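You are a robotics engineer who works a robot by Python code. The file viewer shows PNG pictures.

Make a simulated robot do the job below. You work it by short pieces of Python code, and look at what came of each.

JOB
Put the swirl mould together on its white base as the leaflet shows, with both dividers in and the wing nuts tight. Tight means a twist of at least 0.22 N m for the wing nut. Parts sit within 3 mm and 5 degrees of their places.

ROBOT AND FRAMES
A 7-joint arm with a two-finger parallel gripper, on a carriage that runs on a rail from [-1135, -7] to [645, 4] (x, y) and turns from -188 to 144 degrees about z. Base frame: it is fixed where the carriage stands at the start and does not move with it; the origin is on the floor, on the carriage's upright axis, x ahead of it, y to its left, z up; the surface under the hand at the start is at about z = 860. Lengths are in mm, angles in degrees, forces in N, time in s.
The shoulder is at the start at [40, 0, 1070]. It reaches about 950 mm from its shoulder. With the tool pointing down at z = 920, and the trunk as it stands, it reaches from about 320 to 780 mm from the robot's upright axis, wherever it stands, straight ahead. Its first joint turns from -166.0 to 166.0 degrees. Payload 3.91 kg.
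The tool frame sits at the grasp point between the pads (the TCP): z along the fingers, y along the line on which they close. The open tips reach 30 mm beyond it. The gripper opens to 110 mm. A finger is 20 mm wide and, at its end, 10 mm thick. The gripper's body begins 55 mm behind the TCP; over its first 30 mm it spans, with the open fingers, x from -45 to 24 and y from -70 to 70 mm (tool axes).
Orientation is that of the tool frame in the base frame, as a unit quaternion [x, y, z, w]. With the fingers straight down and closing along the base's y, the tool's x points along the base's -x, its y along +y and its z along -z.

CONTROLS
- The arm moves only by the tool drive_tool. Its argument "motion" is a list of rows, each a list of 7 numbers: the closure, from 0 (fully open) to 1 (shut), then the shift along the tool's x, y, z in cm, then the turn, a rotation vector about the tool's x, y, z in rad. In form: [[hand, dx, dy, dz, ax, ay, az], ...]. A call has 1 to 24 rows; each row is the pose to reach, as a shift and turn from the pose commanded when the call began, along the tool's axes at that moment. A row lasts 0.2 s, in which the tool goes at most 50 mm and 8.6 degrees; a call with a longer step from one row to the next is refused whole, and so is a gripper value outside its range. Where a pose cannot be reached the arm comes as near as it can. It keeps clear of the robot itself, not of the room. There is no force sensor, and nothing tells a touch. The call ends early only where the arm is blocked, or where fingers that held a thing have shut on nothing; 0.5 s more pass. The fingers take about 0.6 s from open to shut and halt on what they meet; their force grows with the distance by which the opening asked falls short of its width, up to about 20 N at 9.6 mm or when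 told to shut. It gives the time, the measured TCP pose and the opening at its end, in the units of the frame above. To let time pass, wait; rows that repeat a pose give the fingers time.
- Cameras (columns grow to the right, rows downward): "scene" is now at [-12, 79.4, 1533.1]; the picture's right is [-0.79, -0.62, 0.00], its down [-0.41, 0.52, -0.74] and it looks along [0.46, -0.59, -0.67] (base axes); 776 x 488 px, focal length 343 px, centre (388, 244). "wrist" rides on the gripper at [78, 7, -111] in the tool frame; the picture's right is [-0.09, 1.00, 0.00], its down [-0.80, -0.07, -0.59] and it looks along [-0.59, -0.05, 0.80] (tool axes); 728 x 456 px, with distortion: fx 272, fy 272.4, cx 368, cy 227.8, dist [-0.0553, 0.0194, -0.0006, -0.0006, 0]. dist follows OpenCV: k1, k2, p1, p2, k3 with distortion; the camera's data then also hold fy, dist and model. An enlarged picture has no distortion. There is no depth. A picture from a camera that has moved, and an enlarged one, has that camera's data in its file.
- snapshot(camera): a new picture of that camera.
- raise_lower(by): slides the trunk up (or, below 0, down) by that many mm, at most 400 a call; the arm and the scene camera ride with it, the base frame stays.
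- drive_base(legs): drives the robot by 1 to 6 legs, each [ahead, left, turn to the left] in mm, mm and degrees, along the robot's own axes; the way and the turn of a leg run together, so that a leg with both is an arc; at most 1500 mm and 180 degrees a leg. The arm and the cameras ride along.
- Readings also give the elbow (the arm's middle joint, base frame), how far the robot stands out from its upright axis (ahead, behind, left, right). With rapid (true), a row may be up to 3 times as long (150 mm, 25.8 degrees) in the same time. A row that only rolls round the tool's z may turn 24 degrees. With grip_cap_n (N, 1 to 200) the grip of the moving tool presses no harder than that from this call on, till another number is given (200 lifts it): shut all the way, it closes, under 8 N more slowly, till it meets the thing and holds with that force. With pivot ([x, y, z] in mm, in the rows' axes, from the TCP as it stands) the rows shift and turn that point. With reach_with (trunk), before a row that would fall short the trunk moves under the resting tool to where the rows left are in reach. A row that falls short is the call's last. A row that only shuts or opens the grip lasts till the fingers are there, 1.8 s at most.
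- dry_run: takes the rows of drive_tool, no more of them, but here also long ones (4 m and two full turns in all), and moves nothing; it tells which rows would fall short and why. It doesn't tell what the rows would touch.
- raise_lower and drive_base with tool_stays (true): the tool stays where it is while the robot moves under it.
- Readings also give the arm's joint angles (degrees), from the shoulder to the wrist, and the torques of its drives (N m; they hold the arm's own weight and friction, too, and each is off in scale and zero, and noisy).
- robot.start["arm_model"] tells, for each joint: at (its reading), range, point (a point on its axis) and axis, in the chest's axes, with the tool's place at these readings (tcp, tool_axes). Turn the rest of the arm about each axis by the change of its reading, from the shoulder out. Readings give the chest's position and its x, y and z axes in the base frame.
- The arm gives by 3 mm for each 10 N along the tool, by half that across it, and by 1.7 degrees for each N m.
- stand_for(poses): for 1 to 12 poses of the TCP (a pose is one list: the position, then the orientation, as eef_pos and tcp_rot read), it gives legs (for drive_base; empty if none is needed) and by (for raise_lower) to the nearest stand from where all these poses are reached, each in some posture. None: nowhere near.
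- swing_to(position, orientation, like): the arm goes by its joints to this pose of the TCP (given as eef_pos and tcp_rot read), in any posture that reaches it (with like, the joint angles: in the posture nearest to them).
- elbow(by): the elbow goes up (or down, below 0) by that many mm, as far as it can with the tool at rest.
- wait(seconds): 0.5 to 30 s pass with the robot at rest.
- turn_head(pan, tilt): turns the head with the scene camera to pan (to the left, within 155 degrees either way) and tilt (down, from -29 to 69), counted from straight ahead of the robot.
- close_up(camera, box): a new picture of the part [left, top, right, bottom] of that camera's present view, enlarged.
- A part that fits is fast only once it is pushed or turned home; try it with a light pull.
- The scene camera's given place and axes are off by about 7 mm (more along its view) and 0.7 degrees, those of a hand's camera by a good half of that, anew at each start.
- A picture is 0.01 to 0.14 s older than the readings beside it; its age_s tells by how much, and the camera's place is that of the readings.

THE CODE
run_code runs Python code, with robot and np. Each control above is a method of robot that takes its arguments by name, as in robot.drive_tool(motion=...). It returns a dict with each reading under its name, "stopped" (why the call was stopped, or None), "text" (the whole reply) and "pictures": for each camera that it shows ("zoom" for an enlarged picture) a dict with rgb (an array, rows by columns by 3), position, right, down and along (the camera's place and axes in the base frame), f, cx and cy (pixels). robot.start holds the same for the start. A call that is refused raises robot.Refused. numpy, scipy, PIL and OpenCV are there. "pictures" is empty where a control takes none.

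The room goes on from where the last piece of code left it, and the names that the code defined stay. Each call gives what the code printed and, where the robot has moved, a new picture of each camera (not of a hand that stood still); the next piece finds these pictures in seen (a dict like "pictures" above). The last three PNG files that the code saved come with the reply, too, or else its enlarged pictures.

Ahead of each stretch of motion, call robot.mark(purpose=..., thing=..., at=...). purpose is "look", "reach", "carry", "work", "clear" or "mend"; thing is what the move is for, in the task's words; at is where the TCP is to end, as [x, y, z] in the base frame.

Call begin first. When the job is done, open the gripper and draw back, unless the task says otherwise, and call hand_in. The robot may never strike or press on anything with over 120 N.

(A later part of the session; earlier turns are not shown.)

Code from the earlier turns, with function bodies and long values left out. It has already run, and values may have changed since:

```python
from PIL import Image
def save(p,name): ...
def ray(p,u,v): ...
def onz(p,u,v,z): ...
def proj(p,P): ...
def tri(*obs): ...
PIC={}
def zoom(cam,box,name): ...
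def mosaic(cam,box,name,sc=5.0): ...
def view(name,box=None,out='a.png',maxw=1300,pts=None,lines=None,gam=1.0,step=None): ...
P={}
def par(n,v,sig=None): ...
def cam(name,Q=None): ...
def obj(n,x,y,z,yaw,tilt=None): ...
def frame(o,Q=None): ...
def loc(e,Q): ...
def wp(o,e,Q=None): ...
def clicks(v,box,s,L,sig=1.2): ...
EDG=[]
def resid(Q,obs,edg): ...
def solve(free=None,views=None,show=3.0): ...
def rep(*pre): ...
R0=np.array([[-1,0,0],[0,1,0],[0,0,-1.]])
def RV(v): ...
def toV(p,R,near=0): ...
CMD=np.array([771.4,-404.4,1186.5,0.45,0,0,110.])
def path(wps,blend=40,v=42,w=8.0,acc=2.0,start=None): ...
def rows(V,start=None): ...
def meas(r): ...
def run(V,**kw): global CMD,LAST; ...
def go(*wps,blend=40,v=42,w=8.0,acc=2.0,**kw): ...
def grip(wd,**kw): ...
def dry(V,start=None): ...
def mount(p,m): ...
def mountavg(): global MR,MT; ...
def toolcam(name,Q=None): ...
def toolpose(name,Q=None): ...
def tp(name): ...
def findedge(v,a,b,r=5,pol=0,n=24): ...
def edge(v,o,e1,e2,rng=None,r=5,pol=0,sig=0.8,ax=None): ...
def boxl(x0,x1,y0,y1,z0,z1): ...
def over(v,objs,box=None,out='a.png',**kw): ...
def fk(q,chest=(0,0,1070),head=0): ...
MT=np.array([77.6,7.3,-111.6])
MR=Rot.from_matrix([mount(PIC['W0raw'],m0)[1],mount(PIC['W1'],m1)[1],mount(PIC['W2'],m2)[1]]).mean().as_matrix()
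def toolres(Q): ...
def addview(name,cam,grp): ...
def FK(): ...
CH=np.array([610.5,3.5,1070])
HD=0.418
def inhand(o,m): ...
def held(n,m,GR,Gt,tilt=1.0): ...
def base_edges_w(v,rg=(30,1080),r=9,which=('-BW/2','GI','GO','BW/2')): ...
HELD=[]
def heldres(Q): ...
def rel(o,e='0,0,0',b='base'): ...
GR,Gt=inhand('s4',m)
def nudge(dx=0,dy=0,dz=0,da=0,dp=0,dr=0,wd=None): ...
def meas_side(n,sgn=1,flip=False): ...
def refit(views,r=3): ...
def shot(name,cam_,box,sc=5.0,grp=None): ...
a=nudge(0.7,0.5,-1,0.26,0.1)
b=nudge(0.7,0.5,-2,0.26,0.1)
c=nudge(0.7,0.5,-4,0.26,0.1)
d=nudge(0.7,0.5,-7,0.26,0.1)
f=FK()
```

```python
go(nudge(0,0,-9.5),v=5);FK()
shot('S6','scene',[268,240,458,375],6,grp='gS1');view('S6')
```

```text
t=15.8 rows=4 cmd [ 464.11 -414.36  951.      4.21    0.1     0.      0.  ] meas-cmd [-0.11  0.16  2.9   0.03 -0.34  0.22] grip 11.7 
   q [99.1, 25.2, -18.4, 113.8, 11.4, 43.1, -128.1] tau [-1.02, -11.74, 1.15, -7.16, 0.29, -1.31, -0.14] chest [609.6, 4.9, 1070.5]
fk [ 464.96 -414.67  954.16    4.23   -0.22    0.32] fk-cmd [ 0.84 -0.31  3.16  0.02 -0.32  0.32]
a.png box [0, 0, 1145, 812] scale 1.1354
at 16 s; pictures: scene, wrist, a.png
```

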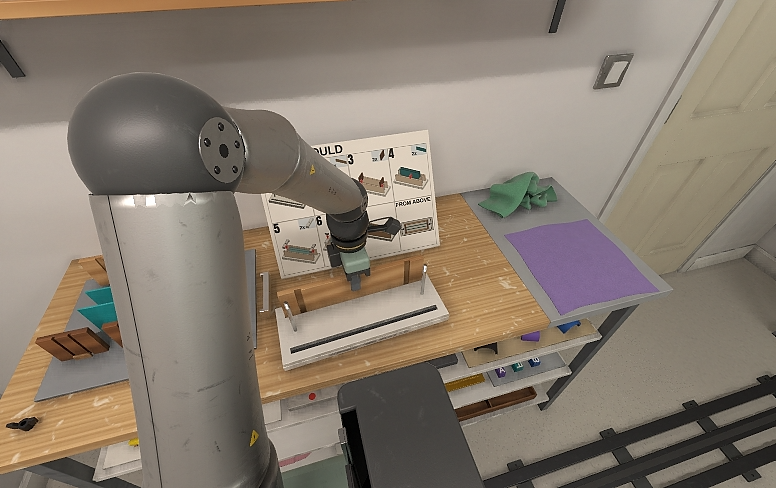

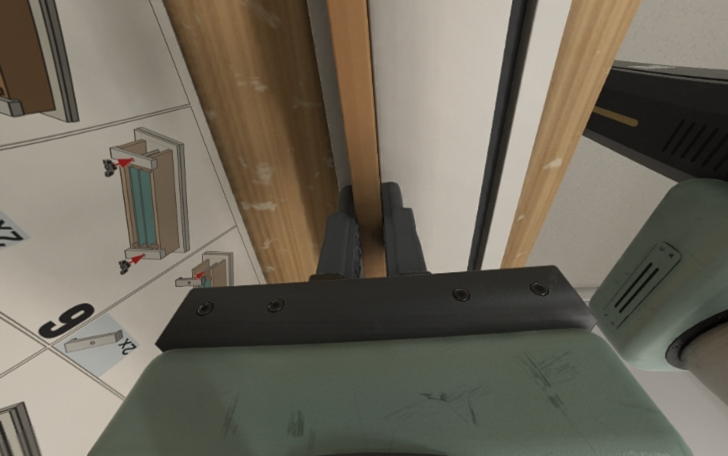

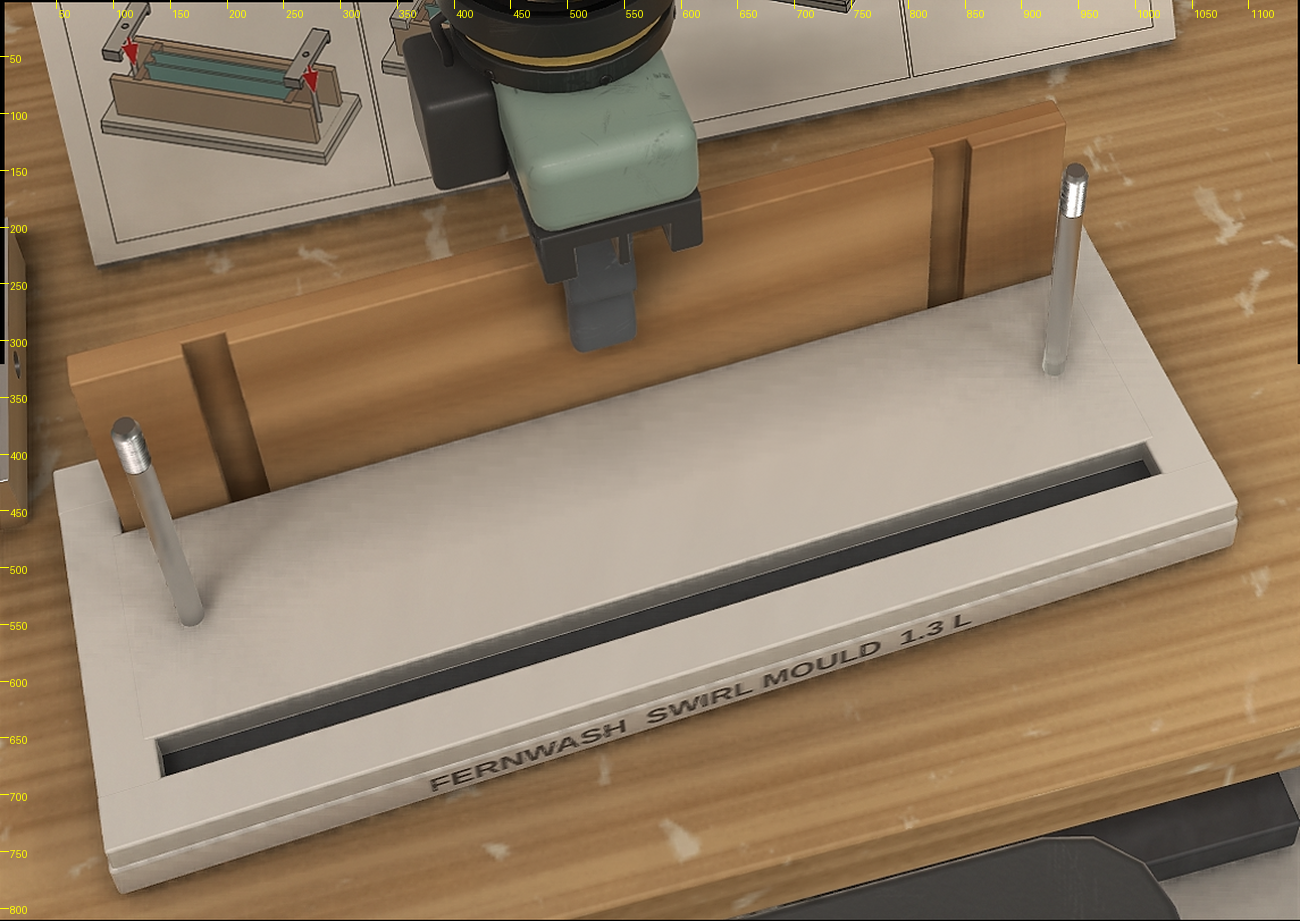

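```python
robot.mark(purpose='clear',thing='first long side',at=[464,-414,1035])
grip(34)
sb=wp('sB','0,0,79');print(sb,P['sB.a'])
robot.mark(purpose='reach',thing='second long side',at=[float(x) for x in sb])
go([464.1,-414.4,1040,4.2,0,0,34],[700,-490,1050,2,0,0,34],[sb[0]+0.8,sb[1]+0.6,1030,0.72,0,0,34],[sb[0]+0.8,sb[1]+0.6,944.5,0.72,0,0,34],blend=[35,100,35],acc=2.5)
FK();grip(0);FK()
shot('W7','wrist',[120,0,728,290],3);view('W7')
```

```text
t=16.4 rows=1 cmd [ 464.11 -414.36  951.      4.21    0.1     0.     34.  ] meas-cmd [ 1.19 -0.24  0.7   0.03 -0.32 -0.24] grip 33.8 
   q [99.3, 25.3, -18.2, 114.2, 11.8, 42.2, -128.4] tau [-0.64, -15.06, 0.0, -6.92, 0.01, -0.23, -0.13] chest [609.5, 4.6, 1070.3]
[ 892.48 -623.35  946.59] 0.6950468405892025
t=20.4 rows=18 cmd [ 893.28 -622.75  944.5     0.72    0.      0.     34.  ] meas-cmd [-0.78 -1.45  0.9  -0.03 -0.    0.11] grip 33.8 
   q [64.7, 54.2, -9.5, 60.3, 8.5, 66.2, -74.0] tau [-0.7, -24.46, 0.19, -8.3, 0.0, -0.23, -0.12] chest [609.5, 4.4, 1070.5]
fk [ 892.42 -624.04  945.4     0.66   -0.04    0.11] fk-cmd [-0.86 -1.29  0.9  -0.06 -0.04  0.11]
t=21.6 rows=1 cmd [ 893.28 -622.75  944.5     0.72    0.      0.      0.  ] meas-cmd [-0.88 -1.65  2.7  -0.03 -0.    0.11] grip 11.9 
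   q [64.7, 54.4, -9.5, 59.8, 8.5, 66.5, -74.0] tau [-1.2, -22.8, 1.28, -8.55, 0.31, -0.3, -0.11] chest [609.4, 4.5, 1070.5]
fk [ 893.24 -625.06  946.03    0.72   -0.04    0.11] fk-cmd [-0.03 -2.31  1.53  0.   -0.04  0.11]
a.png box [0, 0, 1902, 905] scale 0.6835
at 22 s; pictures: scene, wrist, a.png
```

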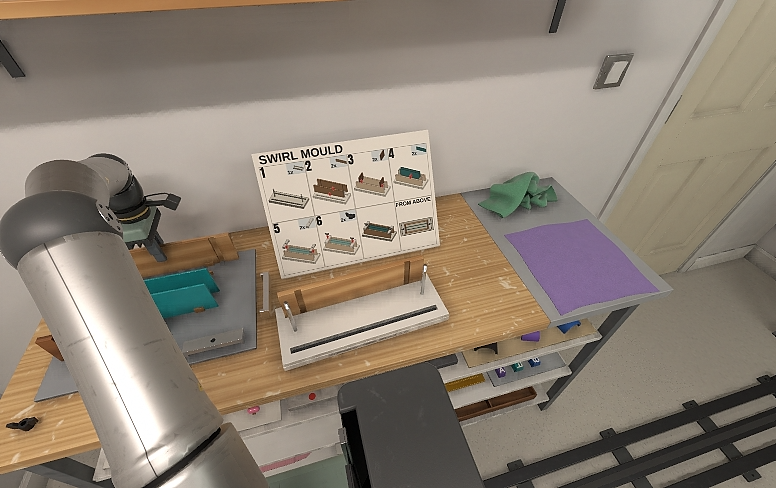

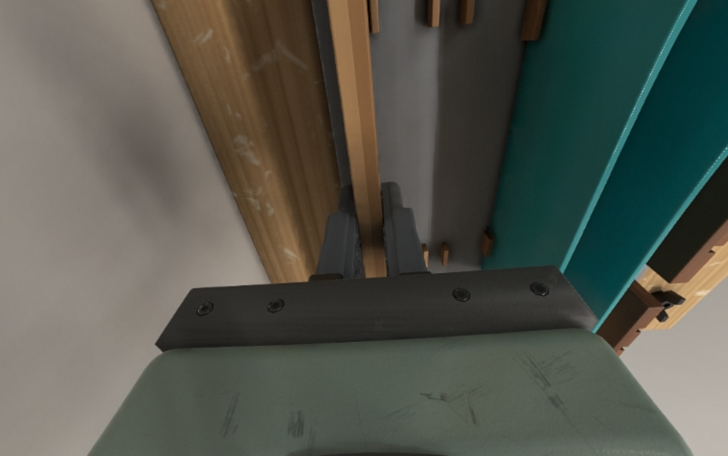

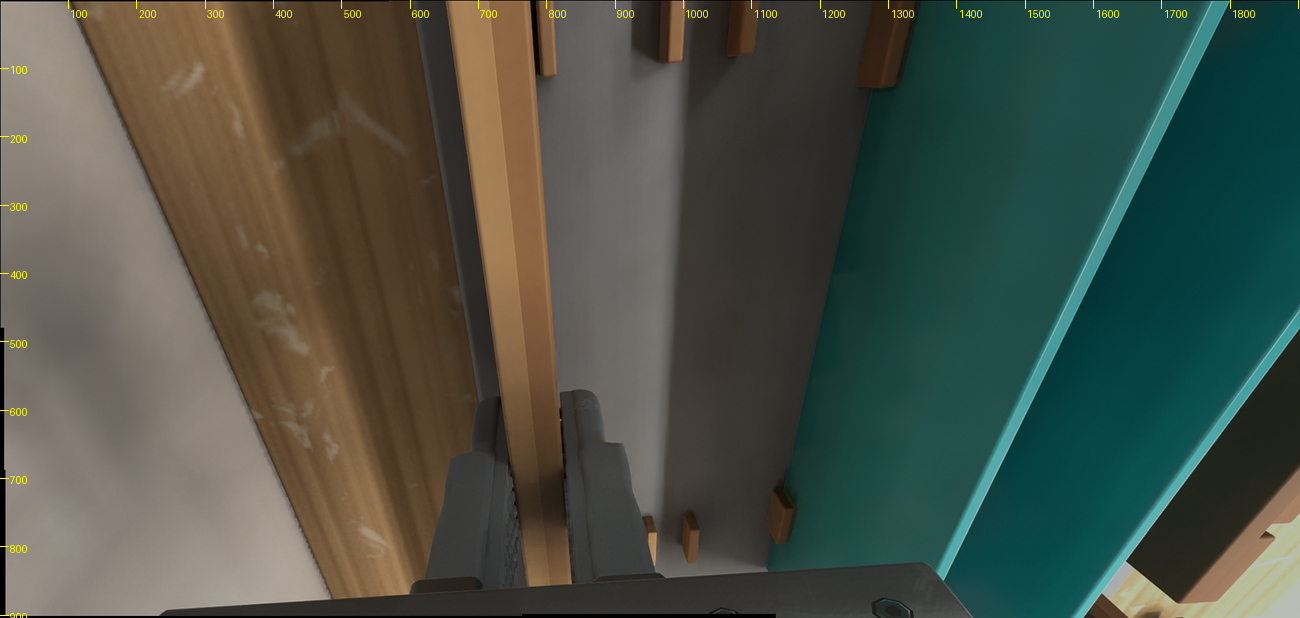

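```python
m=FK();GR,Gt=inhand('sB',m);Gt[1]=0;GR=R0.T.copy();print(Gt)
g=wp('base','0,(GI+GO)/2,0');A=P['base.a']-180
t_=g-RV(np.array([0,0,0,A,0,0]))@Gt;print(g,t_)
V=path([[893.2,-623.5,975,0.72,0,0,0],[880,-590,1080,-20,0,0,0],[740,-430,1085,-85,0,0,0],[t_[0],t_[1],1075,A,0,0,0]],blend=[15,40,100],v=48,w=8.5,acc=1.5);print(len(V))
cl=[]
for q in V:
    for s in(-1,1):
        e=q[:3]+RV(q)@[160*s,0,79];ly=-528-(e[2]-862)*0.58
        cl.append([np.hypot(max(0,e[0]-631),max(0,e[1]-ly)),e[1]+740,e[1]])
cl=np.array(cl);print('leaflet',cl[:,0].min(),'wall',cl[:,1].min(),'max y',cl[:,2].max())
assert cl[:,0].min()>40 and cl[:,1].min()>40 and cl[:,2].max()<-220 and len(V)<=24
robot.mark(purpose='carry',thing='second long side',at=[float(t_[0]),float(t_[1]),954])
run(V)
go([t_[0],t_[1],t_[2]+5,A,0,0,0],v=30,acc=3);FK()
shot('W8','wrist',[230,0,600,290],4);shot('S8','scene',[268,240,458,375],6,grp='gS1')
held('s8',FK(),GR,Gt)
obj('sF',*wp('base','0,-(GI+GO)/2,-GD'),P['base.a'],1.0)
over('W8',['base','s8','sF'],out='a.png');over('S8',['base','s8','sF'],out='b.png')
```

```text
fk [ 893.24 -625.06  946.03    0.72   -0.04    0.11] fk-cmd [-0.03 -2.31  1.53  0.   -0.04  0.11]
[ 0.91  0.   78.44]
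[ 456.82 -324.98  885.73] [ 455.92 -325.04  964.17]
23
leaflet 50.78434123588909 wall 94.61393587166401 max y -250.30842681463082
t=22.9 rows=23 cmd [ 455.92 -325.04 1075.   -175.8     0.      0.      0.  ] meas-cmd [ 420.08 -265.66   -5.5   155.07    0.11   -0.02] grip 0.2 
   q [61.7, 41.9, -14.6, 63.7, 10.0, 75.8, -54.2] tau [-0.25, -21.86, -0.08, -9.11, -0.05, -0.06, -0.13] chest [609.7, 4.0, 1070.4]
STOPPED t: 22.9
eef_pos: [876.0, -590.7, 1069.5]
tcp_rot: [0.18, 0.984, 0.0, -0.001]
grip_width: 0.2
joint angles: [61.7, 41.9, -14.6, 63.7, 10.0, 75.8, -54.2]
joint torques: [-0.25, -21.86, -0.08, -9.11, -0.05, -0.06, -0.13]
elbow: [779.6, -247.4, 1328.2]
joints allow a turn about the tool's z of: [250.0, -130.0]
trunk travel left (down, up): [-515.0, 75.0]
robot x, y, heading: [609.6, 4.0, 0.6]
stands out: [310.0, 1956.0, 220.0, 657.0]
chest position: [609.7, 4.0, 1070.4]
chest axes: [[1.0, 0.0073, -0.0002], [-0.0073, 1.0, 0.0004], [0.0002, -0.0004, 1.0]]
head pan, tilt: [-104.9, 44.9]
stopped in row 4: the held thing left the tool; the commanded pose is now the measured one
Traceback (most recent call last):
  File "code25", line 14, in <module>
    run(V)
    ~~~^^^
  File "code11", line 43, in run
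    if r['stopped']: print('STOPPED',r['text']); raise RuntimeError('stopped')
                                                 ^^^^^^^^^^^^^^^^^^^^^^^^^^^^^
RuntimeError: stopped
at 23 s; pictures: scene, wrist
```

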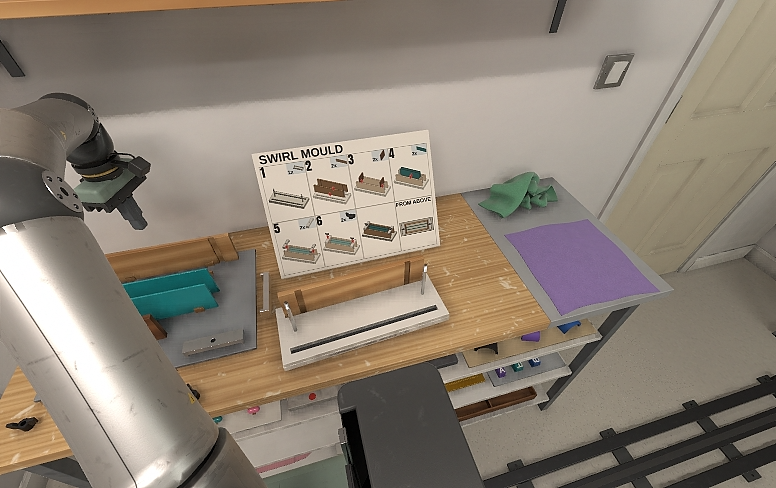

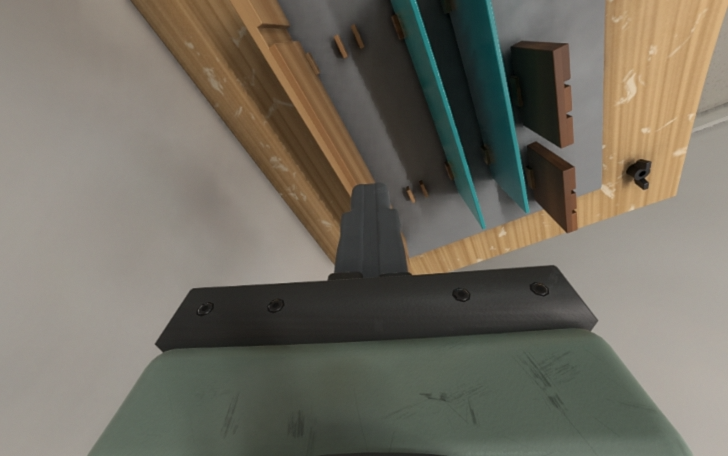

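```python
print(V[:5])
CMD=np.r_[meas(LAST),0];CMD[3]=(CMD[3]+180)%360-180
f=FK();CMD[:6]=0.7*f+0.3*CMD[:6];print(CMD)
shot('W8','wrist',[180,0,680,290],4);shot('S8','scene',[90,215,280,345],6,grp='gS1')
over('W8',['sB','dA','dB','e1','e2'],out='a.png');over('S8',['sB','dA','dB'],out='b.png');view('W8',[100,0,900,600],'c.png')
```

```text
[[ 893.24 -623.14  960.33    0.72    0.      0.      0.  ]
 [ 889.81 -614.9  1001.95   -4.6     0.      0.      0.  ]
 [ 884.42 -601.23 1044.79  -13.05    0.      0.      0.  ]
 [ 875.08 -585.36 1074.64  -21.51    0.      0.      0.  ]
 [ 858.53 -565.47 1080.77  -29.97    0.      0.      0.  ]]
fk [ 877.18 -590.   1069.58  -20.58    0.16    0.2 ] fk-cmd [1.18 0.7  0.08 0.15 0.04 0.22]
[ 876.83 -590.21 1069.55  -20.63    0.14    0.13    0.  ]
a.png box [0, 0, 2095, 1210] scale 0.6205
b.png box [0, 0, 1145, 782] scale 1.1354
c.png box [100, 0, 900, 600] scale 1.625
at 23 s; pictures: a.png, b.png, c.png
```

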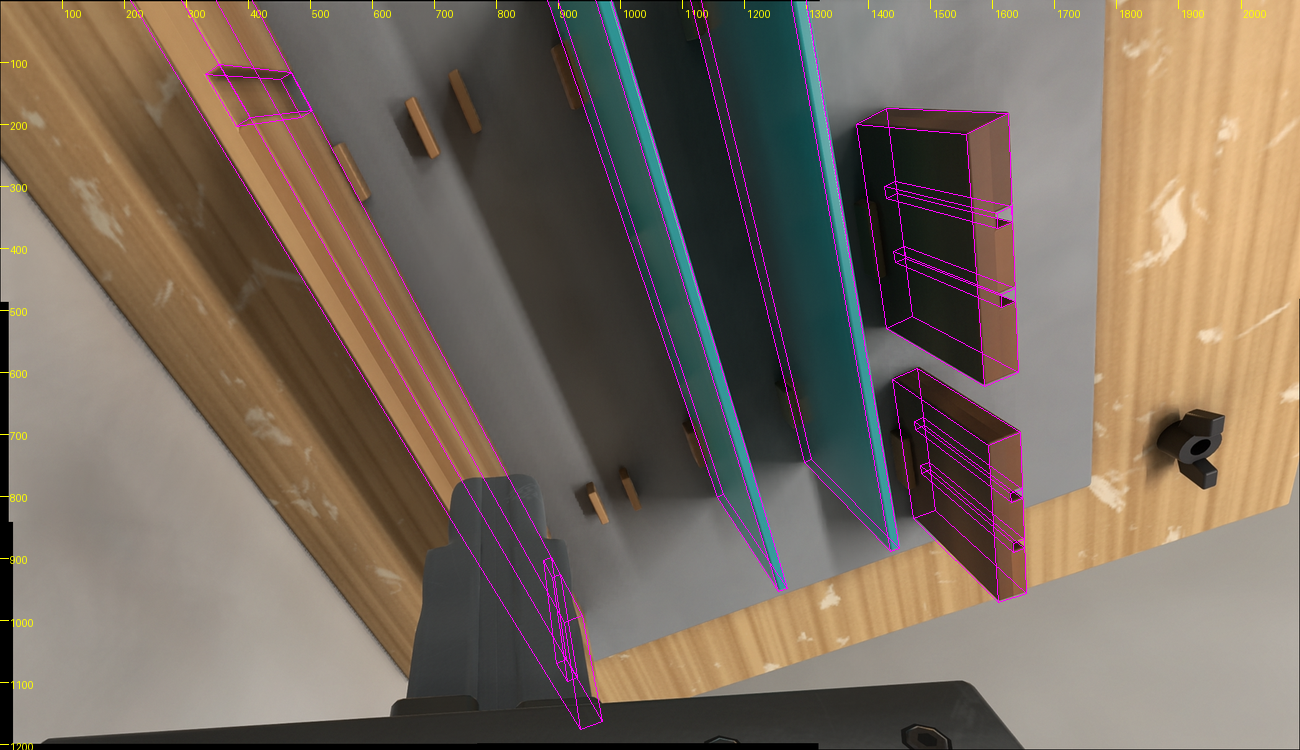

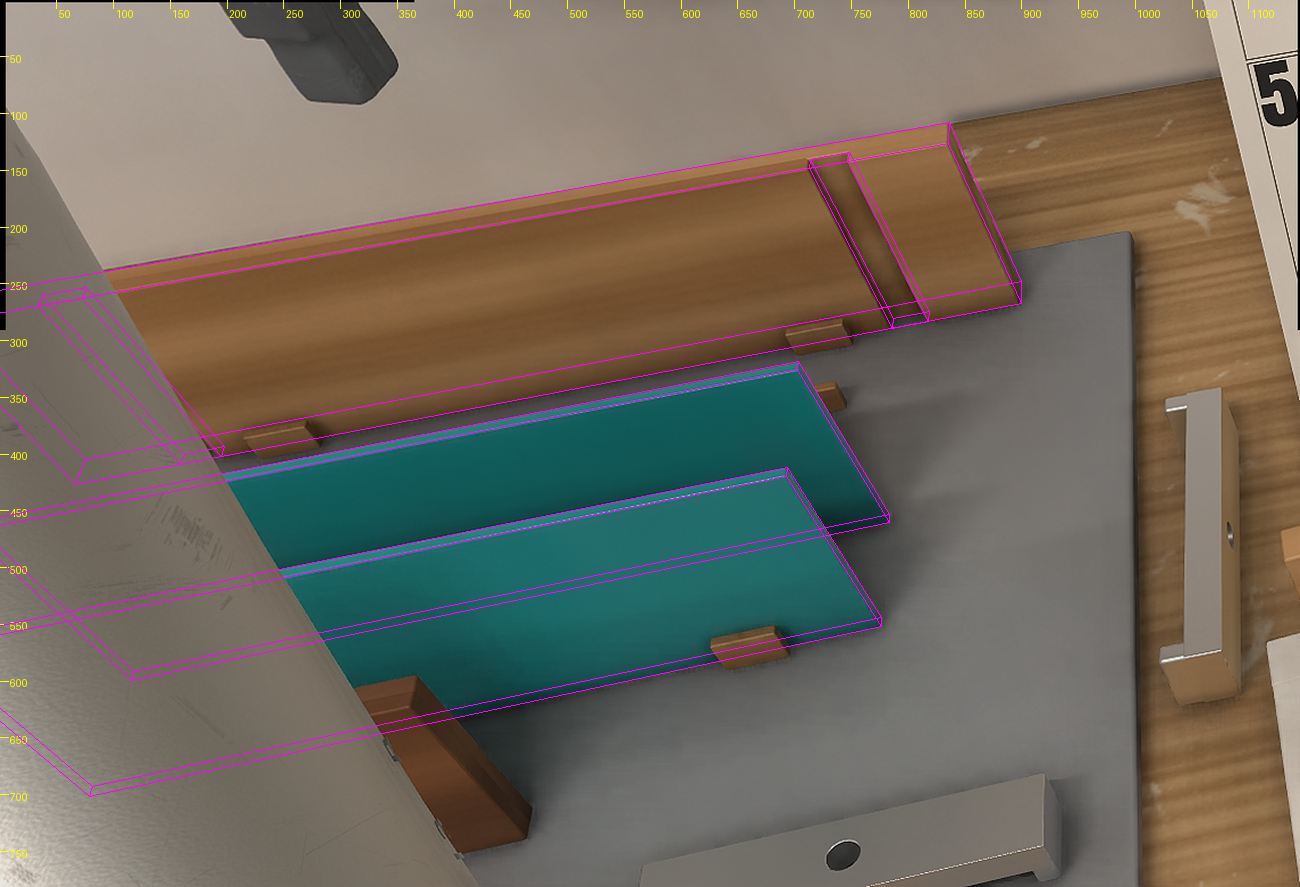

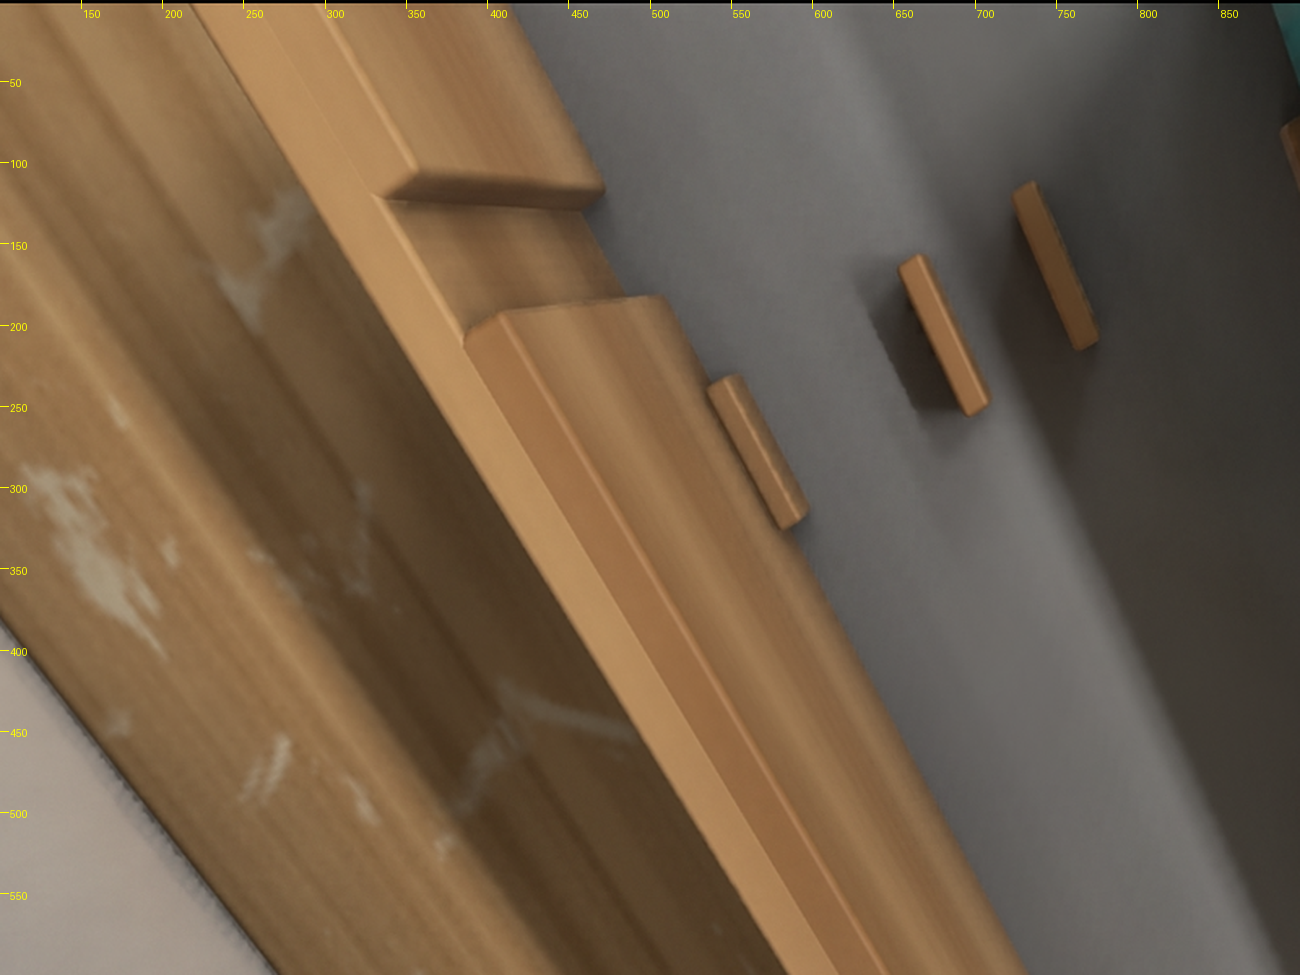

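```python
view('W8',[1350,150,2050,1000],'a.png')
for o in ['e1','e2']:
    for e in [('-EL/2,-ET/2,EH','EL/2,-ET/2,EH'),('-EL/2,ET/2,EH','-E2,ET/2,EH'),('EL/2,ET/2,EH','E2,ET/2,EH'),('EL/2,-ET/2,0','EL/2,-ET/2,EH'),('-EL/2,ET/2,0','-EL/2,ET/2,EH'),('EL/2,-ET/2,EH','EL/2,ET/2,EH')]:
        edge('W8',o,*e,rng=(0.2,0.85),r=4)
for o in ['dA','dB']:
    edge('W8',o,'-90,VT/2,VH','VL/2,VT/2,VH',(30,800),ax=1,r=4);edge('W8',o,'VL/2,-VT/2,0','VL/2,-VT/2,VH',(0.5,0.95),r=4)
obj('sB2',P['sB.x'],P['sB.y'],'MZ',P['sB.a'],1)
edge('W8','sB2','-SL/2,-ST/2,SH','SL/2,-ST/2,SH',(30,780),ax=1,r=6)
clicks('W8',[100,0],1.625,dict(sB2={'-DO,ST/2,SH':(421,171),'-DO,ST/2-DD,SH':(380,198),'-DI,ST/2-DD,SH':(463,338),'-DI,ST/2,SH':(503,311),'-DO,ST/2,0':(607,191),'-DI,ST/2,0':(664,295)}),sig=1.5)
for n in list(P):
    if n.startswith('s8.') or n.startswith('sF.'): del P[n]
solve();rep('wrist','gW8','dims','sB2','e1','e2','dA','dB','base');tp('W8')
```

```text
a.png box [1350, 150, 2050, 1000] scale 1.1765
W8 e1 -EL/2,-ET/2,EH EL/2,-ET/2,EH inl 1.0 off [-3.1 -1.7]
W8 e1 -EL/2,ET/2,EH -E2,ET/2,EH inl 1.0 off [-1.  -0.7]
W8 e1 EL/2,ET/2,EH E2,ET/2,EH inl 1.0 off [-0.   0.2]
W8 e1 EL/2,-ET/2,0 EL/2,-ET/2,EH inl 1.0 off [-0.8 -1.1]
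W8 e1 -EL/2,ET/2,0 -EL/2,ET/2,EH inl 1.0 off [-2.6 -3. ]
W8 e1 EL/2,-ET/2,EH EL/2,ET/2,EH inl 1.0 off [-2.2 -2.2]
W8 e2 -EL/2,-ET/2,EH EL/2,-ET/2,EH inl 0.96 off [-1.1 -0.4]
W8 e2 -EL/2,ET/2,EH -E2,ET/2,EH inl 1.0 off [-0.5 -0.5]
W8 e2 EL/2,ET/2,EH E2,ET/2,EH inl 1.0 off [0.2 0.4]
W8 e2 EL/2,-ET/2,0 EL/2,-ET/2,EH inl 1.0 off [-2.4 -1.3]
W8 e2 -EL/2,ET/2,0 -EL/2,ET/2,EH inl 1.0 off [-3.4 -2.2]
W8 e2 EL/2,-ET/2,EH EL/2,ET/2,EH inl 1.0 off [-2.5 -2.5]
W8 dA -90,VT/2,VH VL/2,VT/2,VH inl 0.75 off [-2.3 -0.5]
W8 dA VL/2,-VT/2,0 VL/2,-VT/2,VH inl 1.0 off [ 0.1 -1.3]
W8 dB -90,VT/2,VH VL/2,VT/2,VH inl 1.0 off [-1.8 -1.3]
W8 dB VL/2,-VT/2,0 VL/2,-VT/2,VH inl 0.88 off [-0.2 -0.6]
W8 sB2 -SL/2,-ST/2,SH SL/2,-ST/2,SH inl 0.92 off [-5.9 -5. ]
rms 0.66
  big ('S1', 'e1', '-EL/2,ET/2,EH')  [-1.1  3.7]
wrist.t0=-2.39(0.20) wrist.r0=0.20(0.06) wrist.t1=-3.51(0.32) wrist.r1=0.07(0.06) wrist.t2=-1.70(0.81) wrist.r2=0.17(0.04)
gW8.t0=-0.11(0.39) gW8.r0=-0.01(0.05) gW8.t1=0.26(0.42) gW8.r1=0.03(0.05) gW8.t2=0.29(0.41) gW8.r2=-0.00(0.05)
TZ=861.84(1.27) MZ=867.53(1.00) BZ=885.80(1.01) SL=320.35(0.59) ST=11.69(0.08) SH=83.99(0.25) DO=126.87(0.24) DI=113.73(0.22) DD=4.99(0.13) VL=236.55(0.48) VT=3.56(0.07) VH=84.43(0.30) EL=84.50(0.21) ET=11.08(0.08) EH=74.37(0.30) E1=10.91(0.25) E2=15.68(0.25) ED=4.19(0.20) BL=358.26(0.68) BW=137.90(0.37) GL=322.27(0.67) GI=37.50(0.12) GO=50.78(0.14) GD=9.96(0.58) SX=144.62(0.35) SZ=99.58(0.45) CL=115.41(0.28) CW=25.97(0.27) CT=11.75(0.20) NH=11.27(0.99) ML=398.58(0.94) MW=298.08(0.67) FX=9.52(0.10) FZ=29.96(0.40) FY=0.71(0.24) KX=25.79(1.33) KZ=-65.93(1.24) K1=24.04(0.58) K2=43.87(1.05)
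sB2.x=893.44(0.66) sB2.y=-622.96(0.58) sB2.a=0.83(0.12) sB2.rx=-0.21(0.20) sB2.ry=-0.03(0.18)
e1.x=914.90(0.63) e1.y=-428.09(0.44) e1.a=0.69(0.11) e1.rx=-0.07(0.15) e1.ry=-0.11(0.13)
e2.x=1024.76(0.82) e2.y=-426.86(0.54) e2.a=0.68(0.14) e2.rx=-0.22(0.21) e2.ry=0.02(0.21)
dA.x=890.30(0.63) dA.y=-478.61(0.47) dA.a=0.79(0.07) dA.rx=-2.13(0.21) dA.ry=-0.05(0.10)
dB.x=890.90(0.63) dB.y=-523.56(0.47) dB.a=0.76(0.07) dB.rx=-2.14(0.21) dB.ry=0.13(0.10)
base.x=459.94(0.74) base.y=-368.92(0.41) base.a=4.20(0.06)
tool by vision [ 877.09 -590.39 1069.56  -20.61    0.08    0.1 ] vis-cmd [ 0.26 -0.18  0.01  0.02 -0.07 -0.04] vis-meas [ 1.09  0.31  0.06  0.13 -0.04  0.12]
at 23 s; pictures: a.png
```

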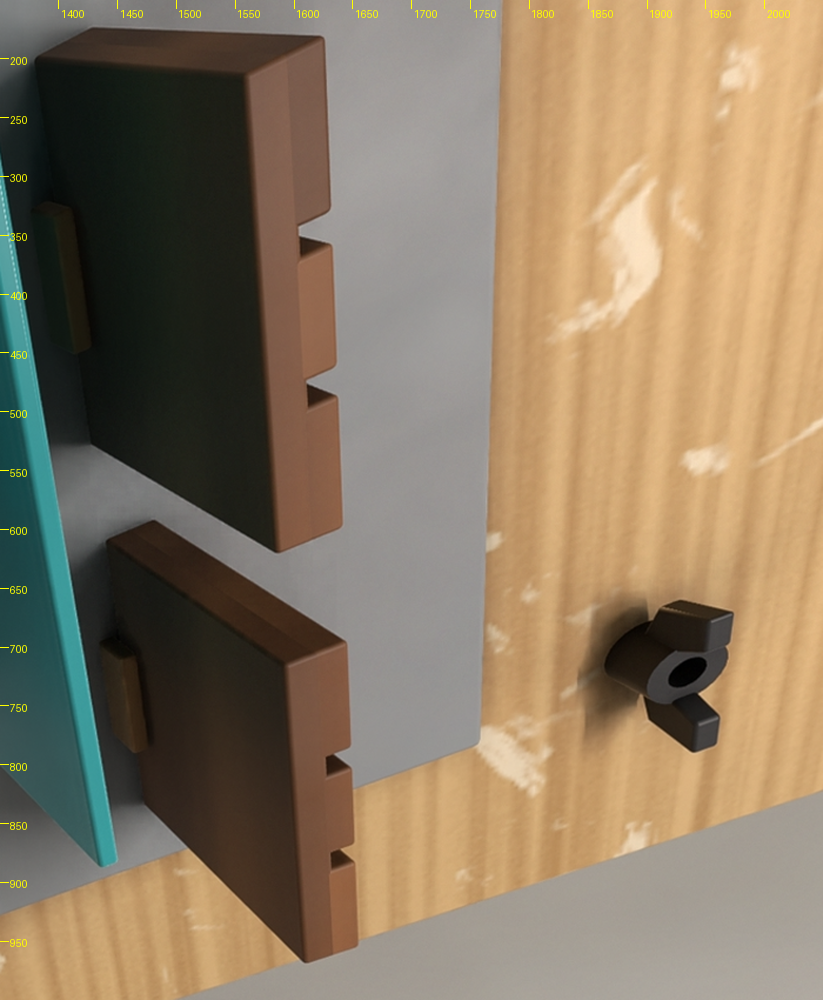

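```python
clicks('W8',[1350,150],1.1765,dict(n2={'0,0,NH':(687,671)},mat={'ML/2,MW/2,0':(480,742)}))
sb=wp('sB2','0,0,79')
robot.mark(purpose='mend',thing='second long side',at=[float(x) for x in sb])
go([sb[0],sb[1],1015,0.78,0,0,34],[sb[0],sb[1],944,0.78,0,0,34],blend=20,v=35,w=7,acc=3)
f=FK()
if abs(f[1]-sb[1])<1.8: grip(0);FK()
```

```text
t=25.2 rows=8 cmd [ 893.39 -622.67  944.      0.78    0.      0.     34.  ] meas-cmd [ 0.01 -0.13  0.9  -0.21  0.12 -0.23] grip 34.1 
   q [64.7, 53.9, -9.1, 61.0, 7.9, 65.5, -73.4] tau [-0.83, -23.76, 0.09, -8.53, 0.0, -0.17, -0.07] chest [609.5, 4.4, 1070.5]
fk [ 892.91 -622.85  944.44    0.44    0.1    -0.2 ] fk-cmd [-0.49 -0.18  0.44 -0.34  0.1  -0.2 ]
t=25.8 rows=1 cmd [ 893.39 -622.67  944.      0.78    0.      0.      0.  ] meas-cmd [0.01 0.77 0.9  0.14 0.11 0.  ] grip 11.8 
   q [64.8, 54.0, -9.0, 60.7, 7.8, 65.6, -73.8] tau [-0.97, -23.84, 0.19, -8.66, 0.0, -0.17, -0.08] chest [609.5, 4.4, 1070.5]
fk [ 892.9  -623.99  944.99    0.88    0.08   -0.28] fk-cmd [-0.5  -1.31  0.99  0.1   0.08 -0.28]
at 26 s; pictures: scene, wrist
```

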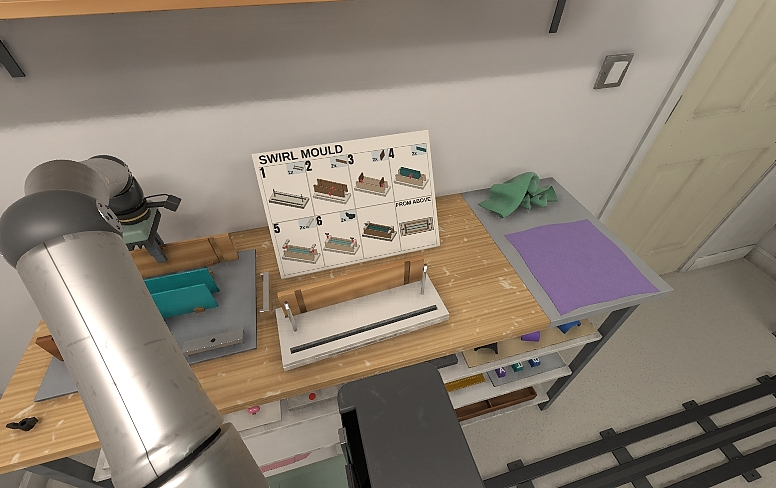

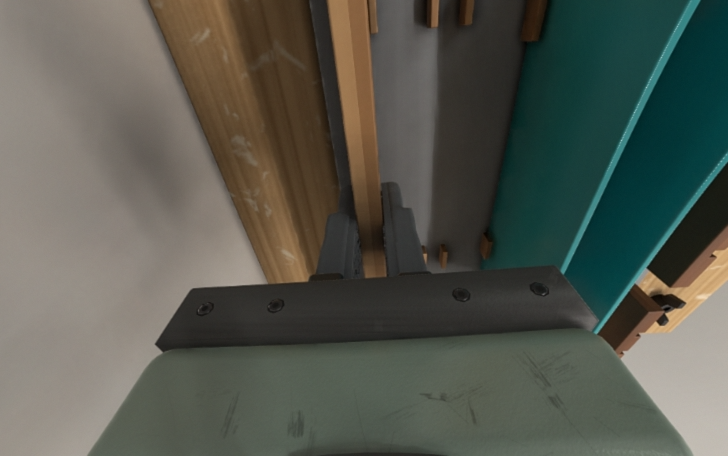

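```python
m=FK();GR,Gt=inhand('sB2',m);Gt[1]=0;GR=R0.T.copy();print(Gt)
g=wp('base','0,(GI+GO)/2,0');A=P['base.a']-180
t_=g-RV(np.array([0,0,0,A,0,0]))@Gt
robot.mark(purpose='carry',thing='second long side',at=[float(t_[0]),float(t_[1]),953])
r=go([893.2,-623.0,1030,0.78,0,0,0],v=30,acc=3)
assert r['grip_width']>10
V=path([[880,-590,1080,-18,0,0,0],[740,-430,1085,-85,0,0,0],[t_[0],t_[1],1075,A,0,0,0]],blend=[40,100],v=48,w=8.5,acc=2.5);print(len(V))
run(V)
go([t_[0],t_[1],t_[2]+5,A,0,0,0],v=30,acc=3);FK()
shot('W9','wrist',[230,0,600,290],4);shot('S9','scene',[268,240,458,375],6,grp='gS1')
held('s9',FK(),GR,Gt)
obj('sF',*wp('base','0,-(GI+GO)/2,-GD'),P['base.a'],1.0)
over('W9',['base','s9','sF'],out='a.png');over('S9',['base','s9','sF'],out='b.png')
```

```text
fk [ 892.9  -623.99  944.99    0.88    0.08   -0.28] fk-cmd [-0.5  -1.31  0.99  0.1   0.08 -0.28]
[-0.67  0.   77.45]
t=27.3 rows=6 cmd [ 893.2  -623.   1030.      0.78    0.      0.      0.  ] meas-cmd [-0.3  -0.5   0.9   0.25  0.12 -0.11] grip 11.9 
   q [65.1, 49.9, -9.2, 54.5, 7.1, 75.8, -73.4] tau [-0.85, -24.25, 0.08, -9.51, -0.02, -0.14, -0.05] chest [609.5, 4.4, 1070.5]
24
t=32.6 rows=24 cmd [ 457.38 -324.85 1075.   -175.8     0.      0.      0.  ] meas-cmd [-0.28  0.95 -0.7  -0.19 -0.12  0.11] grip 11.9 
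   q [67.6, 5.7, -56.0, 120.3, 5.5, 56.6, 49.8] tau [-1.13, -6.82, 0.44, -8.65, -0.05, -0.25, -0.05] chest [609.5, 4.5, 1070.5]
t=34.4 rows=7 cmd [ 457.38 -324.85  968.24 -175.8     0.      0.      0.  ] meas-cmd [-1.38  0.45 -0.94 -0.07 -0.23  0.11] grip 11.9 
   q [77.6, 19.8, -49.1, 127.7, 22.7, 41.2, 33.8] tau [-0.26, -10.35, -1.06, -7.16, 0.08, -0.24, -0.13] chest [609.5, 4.4, 1070.5]
fk [ 456.55 -324.7   966.84 -175.8    -0.15    0.02] fk-cmd [-0.82  0.16 -1.41  0.   -0.15  0.02]
fk [ 456.55 -324.7   966.84 -175.8    -0.15    0.02] fk-cmd [-0.82  0.16 -1.41  0.   -0.15  0.02]
a.png box [0, 0, 1557, 1204] scale 0.8306
b.png box [0, 0, 1145, 812] scale 1.1354
at 34 s; pictures: scene, wrist, a.png, b.png
```

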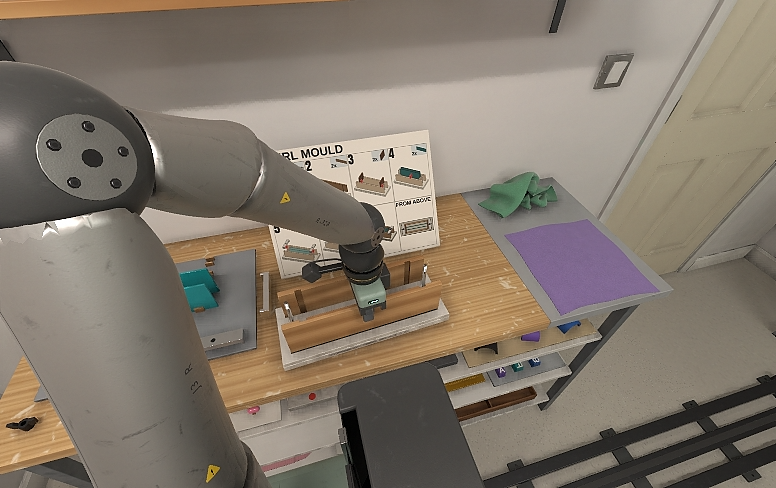

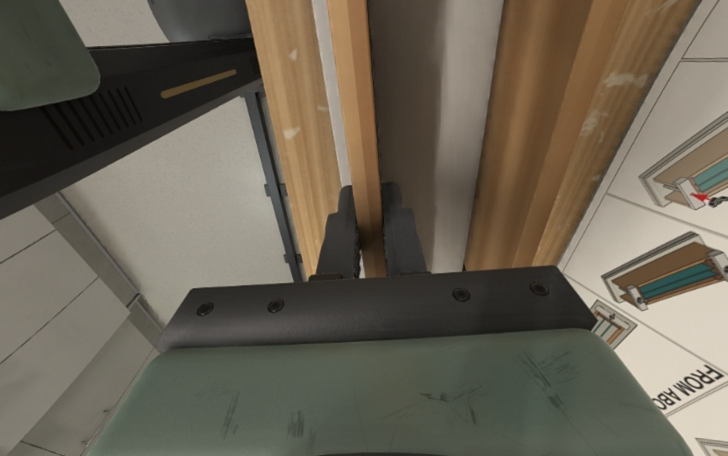

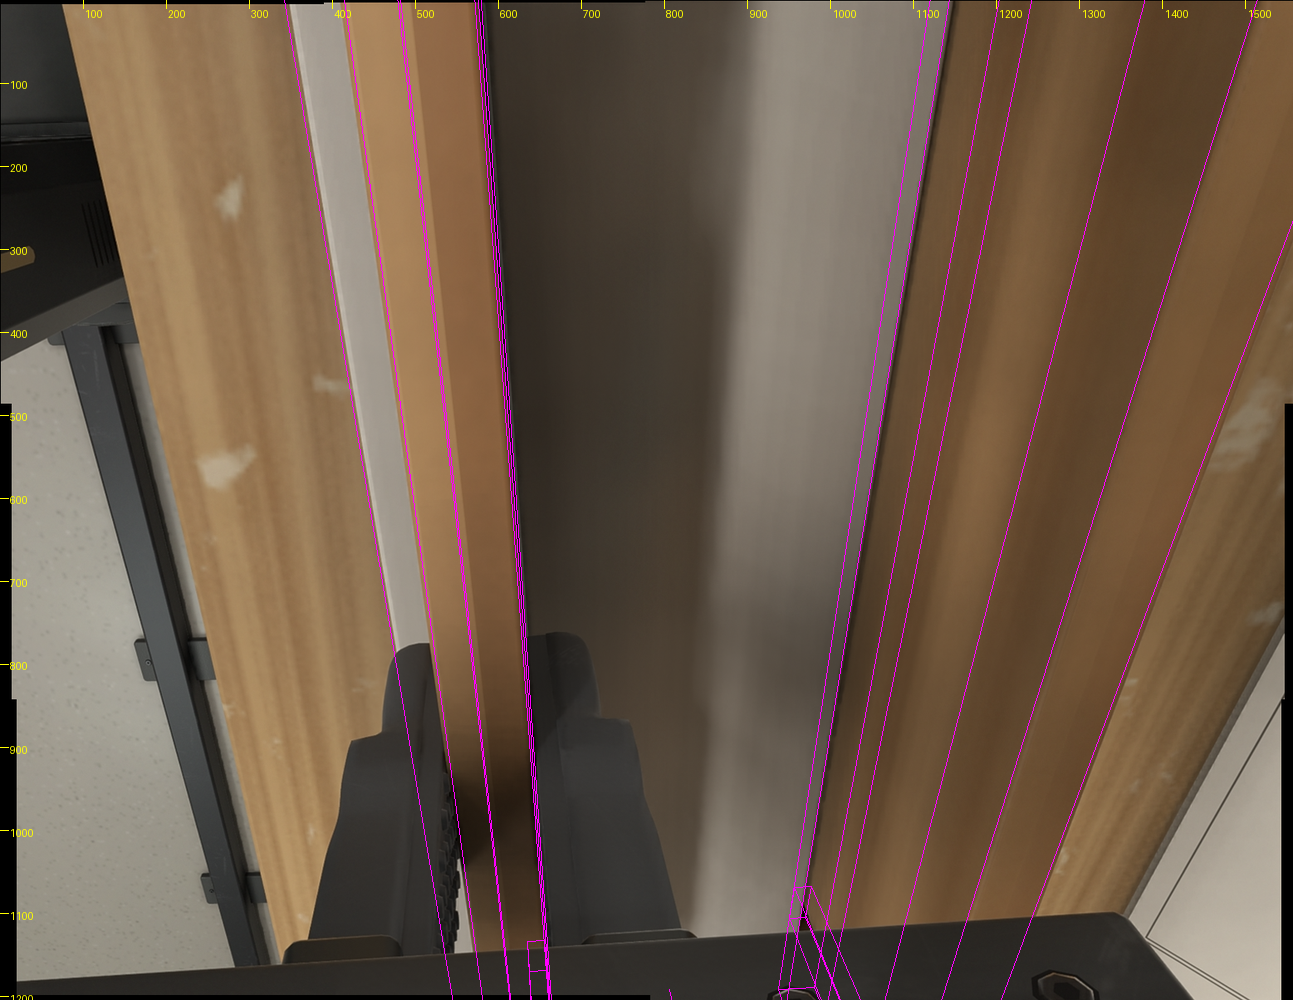

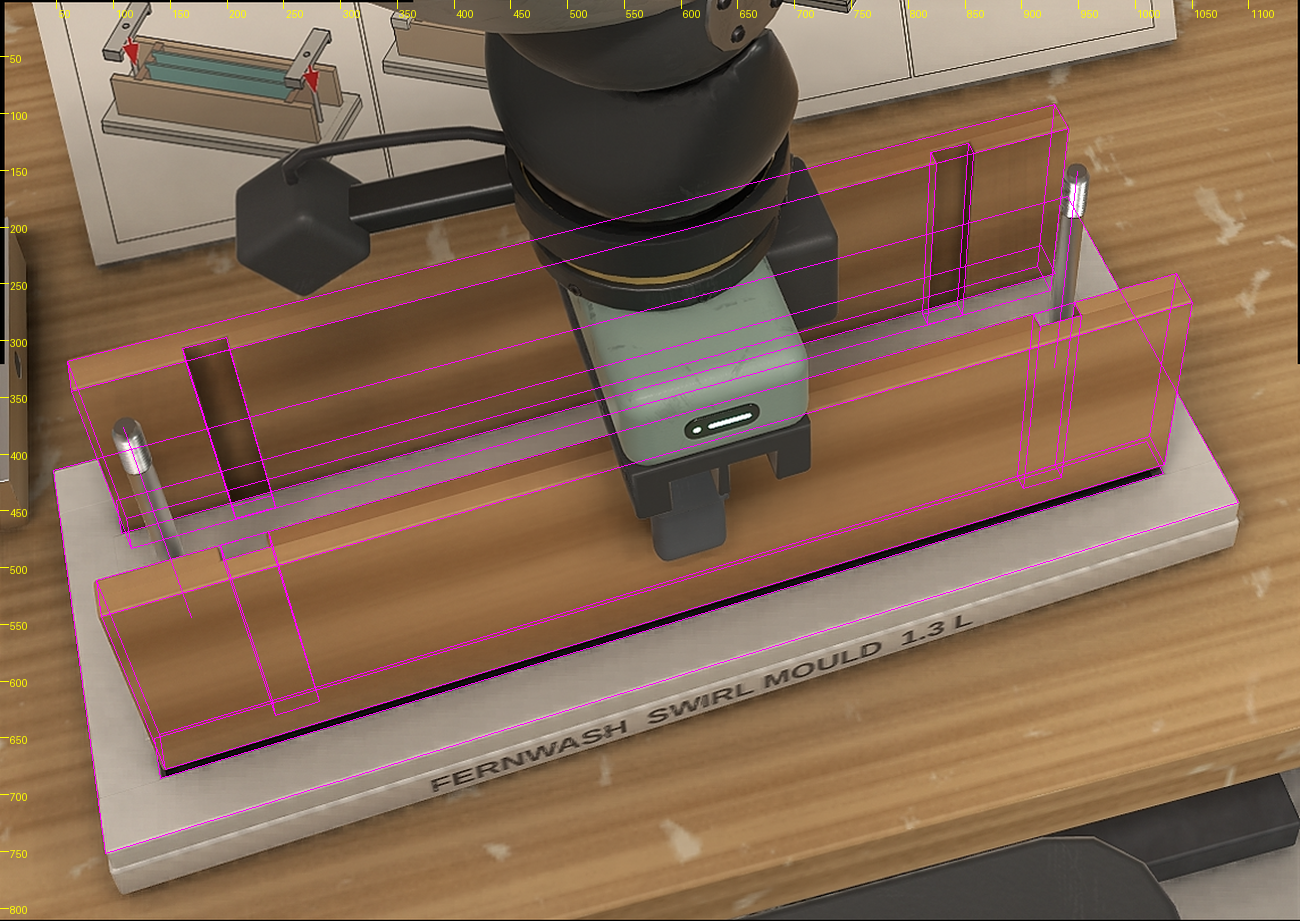

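```python
addview('S9','scene','gS9')
for i in range(3):
    par(f'gS9.t{i}',P[f'gS1.t{i}'],0.3);par(f'gS9.r{i}',P[f'gS1.r{i}'],0.02)
edge('W9','base','110,BW/2,0','-160,BW/2,0',(30,750),ax=1,r=8,sig=1.2);edge('W9','base','110,-GI,0','-160,-GI,0',(30,1050),ax=1,r=6,sig=1.2)
edge('W9','s9','-100,-ST/2,SH','100,-ST/2,SH',(30,750),r=6,ax=1);edge('W9','s9','-100,ST/2,SH','100,ST/2,SH',(30,750),r=6,ax=1)
for e in [('-150,-ST/2,0','150,-ST/2,0'),('SL/2,-ST/2,0','SL/2,-ST/2,35'),('-SL/2,-ST/2,0','-SL/2,-ST/2,SH'),('-110,ST/2,SH','-20,ST/2,SH'),('60,ST/2,SH','110,ST/2,SH')]: edge('S9','s9',*e,r=4 if 'SL' in e[0] else 2.5,sig=0.6)
def base_edges_s(v):
    for e in [('-150,GO,0','150,GO,0'),('BL/2,-BW/2,0','BL/2,BW/2,0'),('-BL/2,-50,0','-BL/2,-22,0'),('-BL/2,30,0','-BL/2,BW/2,0')]: edge(v,'base',*e,r=2.5,sig=0.6)
base_edges_s('S9')
HELD.append(('W9','s9',0));solve(['gW9','gS9','s9'],['W9','S9']);tp('W9');rel('s9');rel('s9','SL/2,0,0');rel('s9','-SL/2,0,0')
a=view('S9',[60,480,260,720],None,maxw=640);b=view('S9',[900,220,1100,460],None,maxw=640)
def side_by_side(*I,out='a.png'):
    o=Image.new('RGB',(sum(i.width for i in I),max(i.height for i in I)));x=0
    for i in I:o.paste(i,(x,0));x+=i.width
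    o.save(out)
side_by_side(a,b)
```

```text
W9 base 110,BW/2,0 -160,BW/2,0 inl 1.0 off [-4.5 -2.5]
W9 base 110,-GI,0 -160,-GI,0 inl 0.96 off [-4.4 -0.7]
W9 s9 -100,-ST/2,SH 100,-ST/2,SH inl 1.0 off [6.1 5.1]
W9 s9 -100,ST/2,SH 100,ST/2,SH inl 0.92 off [0.5 1.2]
S9 s9 -150,-ST/2,0 150,-ST/2,0 inl 1.0 off [0.9 0.3]
S9 s9 SL/2,-ST/2,0 SL/2,-ST/2,35 inl 1.0 off [-0.7 -0.8]
S9 s9 -SL/2,-ST/2,0 -SL/2,-ST/2,SH inl 0.96 off [-2.4 -3.2]
S9 s9 -110,ST/2,SH -20,ST/2,SH inl 1.0 off [-0.5 -0.5]
S9 s9 60,ST/2,SH 110,ST/2,SH inl 1.0 off [-1. -1.]
S9 base -150,GO,0 150,GO,0 inl 1.0 off [-0.2 -0.4]
S9 base BL/2,-BW/2,0 BL/2,BW/2,0 inl 1.0 off [-0.1  0. ]
S9 base -BL/2,-50,0 -BL/2,-22,0 inl 1.0 off [0.3 0.4]
S9 base -BL/2,30,0 -BL/2,BW/2,0 inl 1.0 off [ 0.6 -0.2]
rms 0.74
tool by vision [ 456.53 -324.06  966.58 -175.82   -0.07    0.07] vis-cmd [-0.84  0.79 -1.66 -0.02 -0.07  0.07] vis-meas [ 0.53  0.34 -0.72  0.05  0.16 -0.04]
s9 in base [-0.3  45.15  5.3 ] ypr [-179.98   -0.18   -0.06]
s9 in base [-160.48   45.09    5.81] ypr [-179.98   -0.18   -0.06]
s9 in base [159.87  45.2    4.8 ] ypr [-179.98   -0.18   -0.06]
at 34 s; pictures: a.png
```

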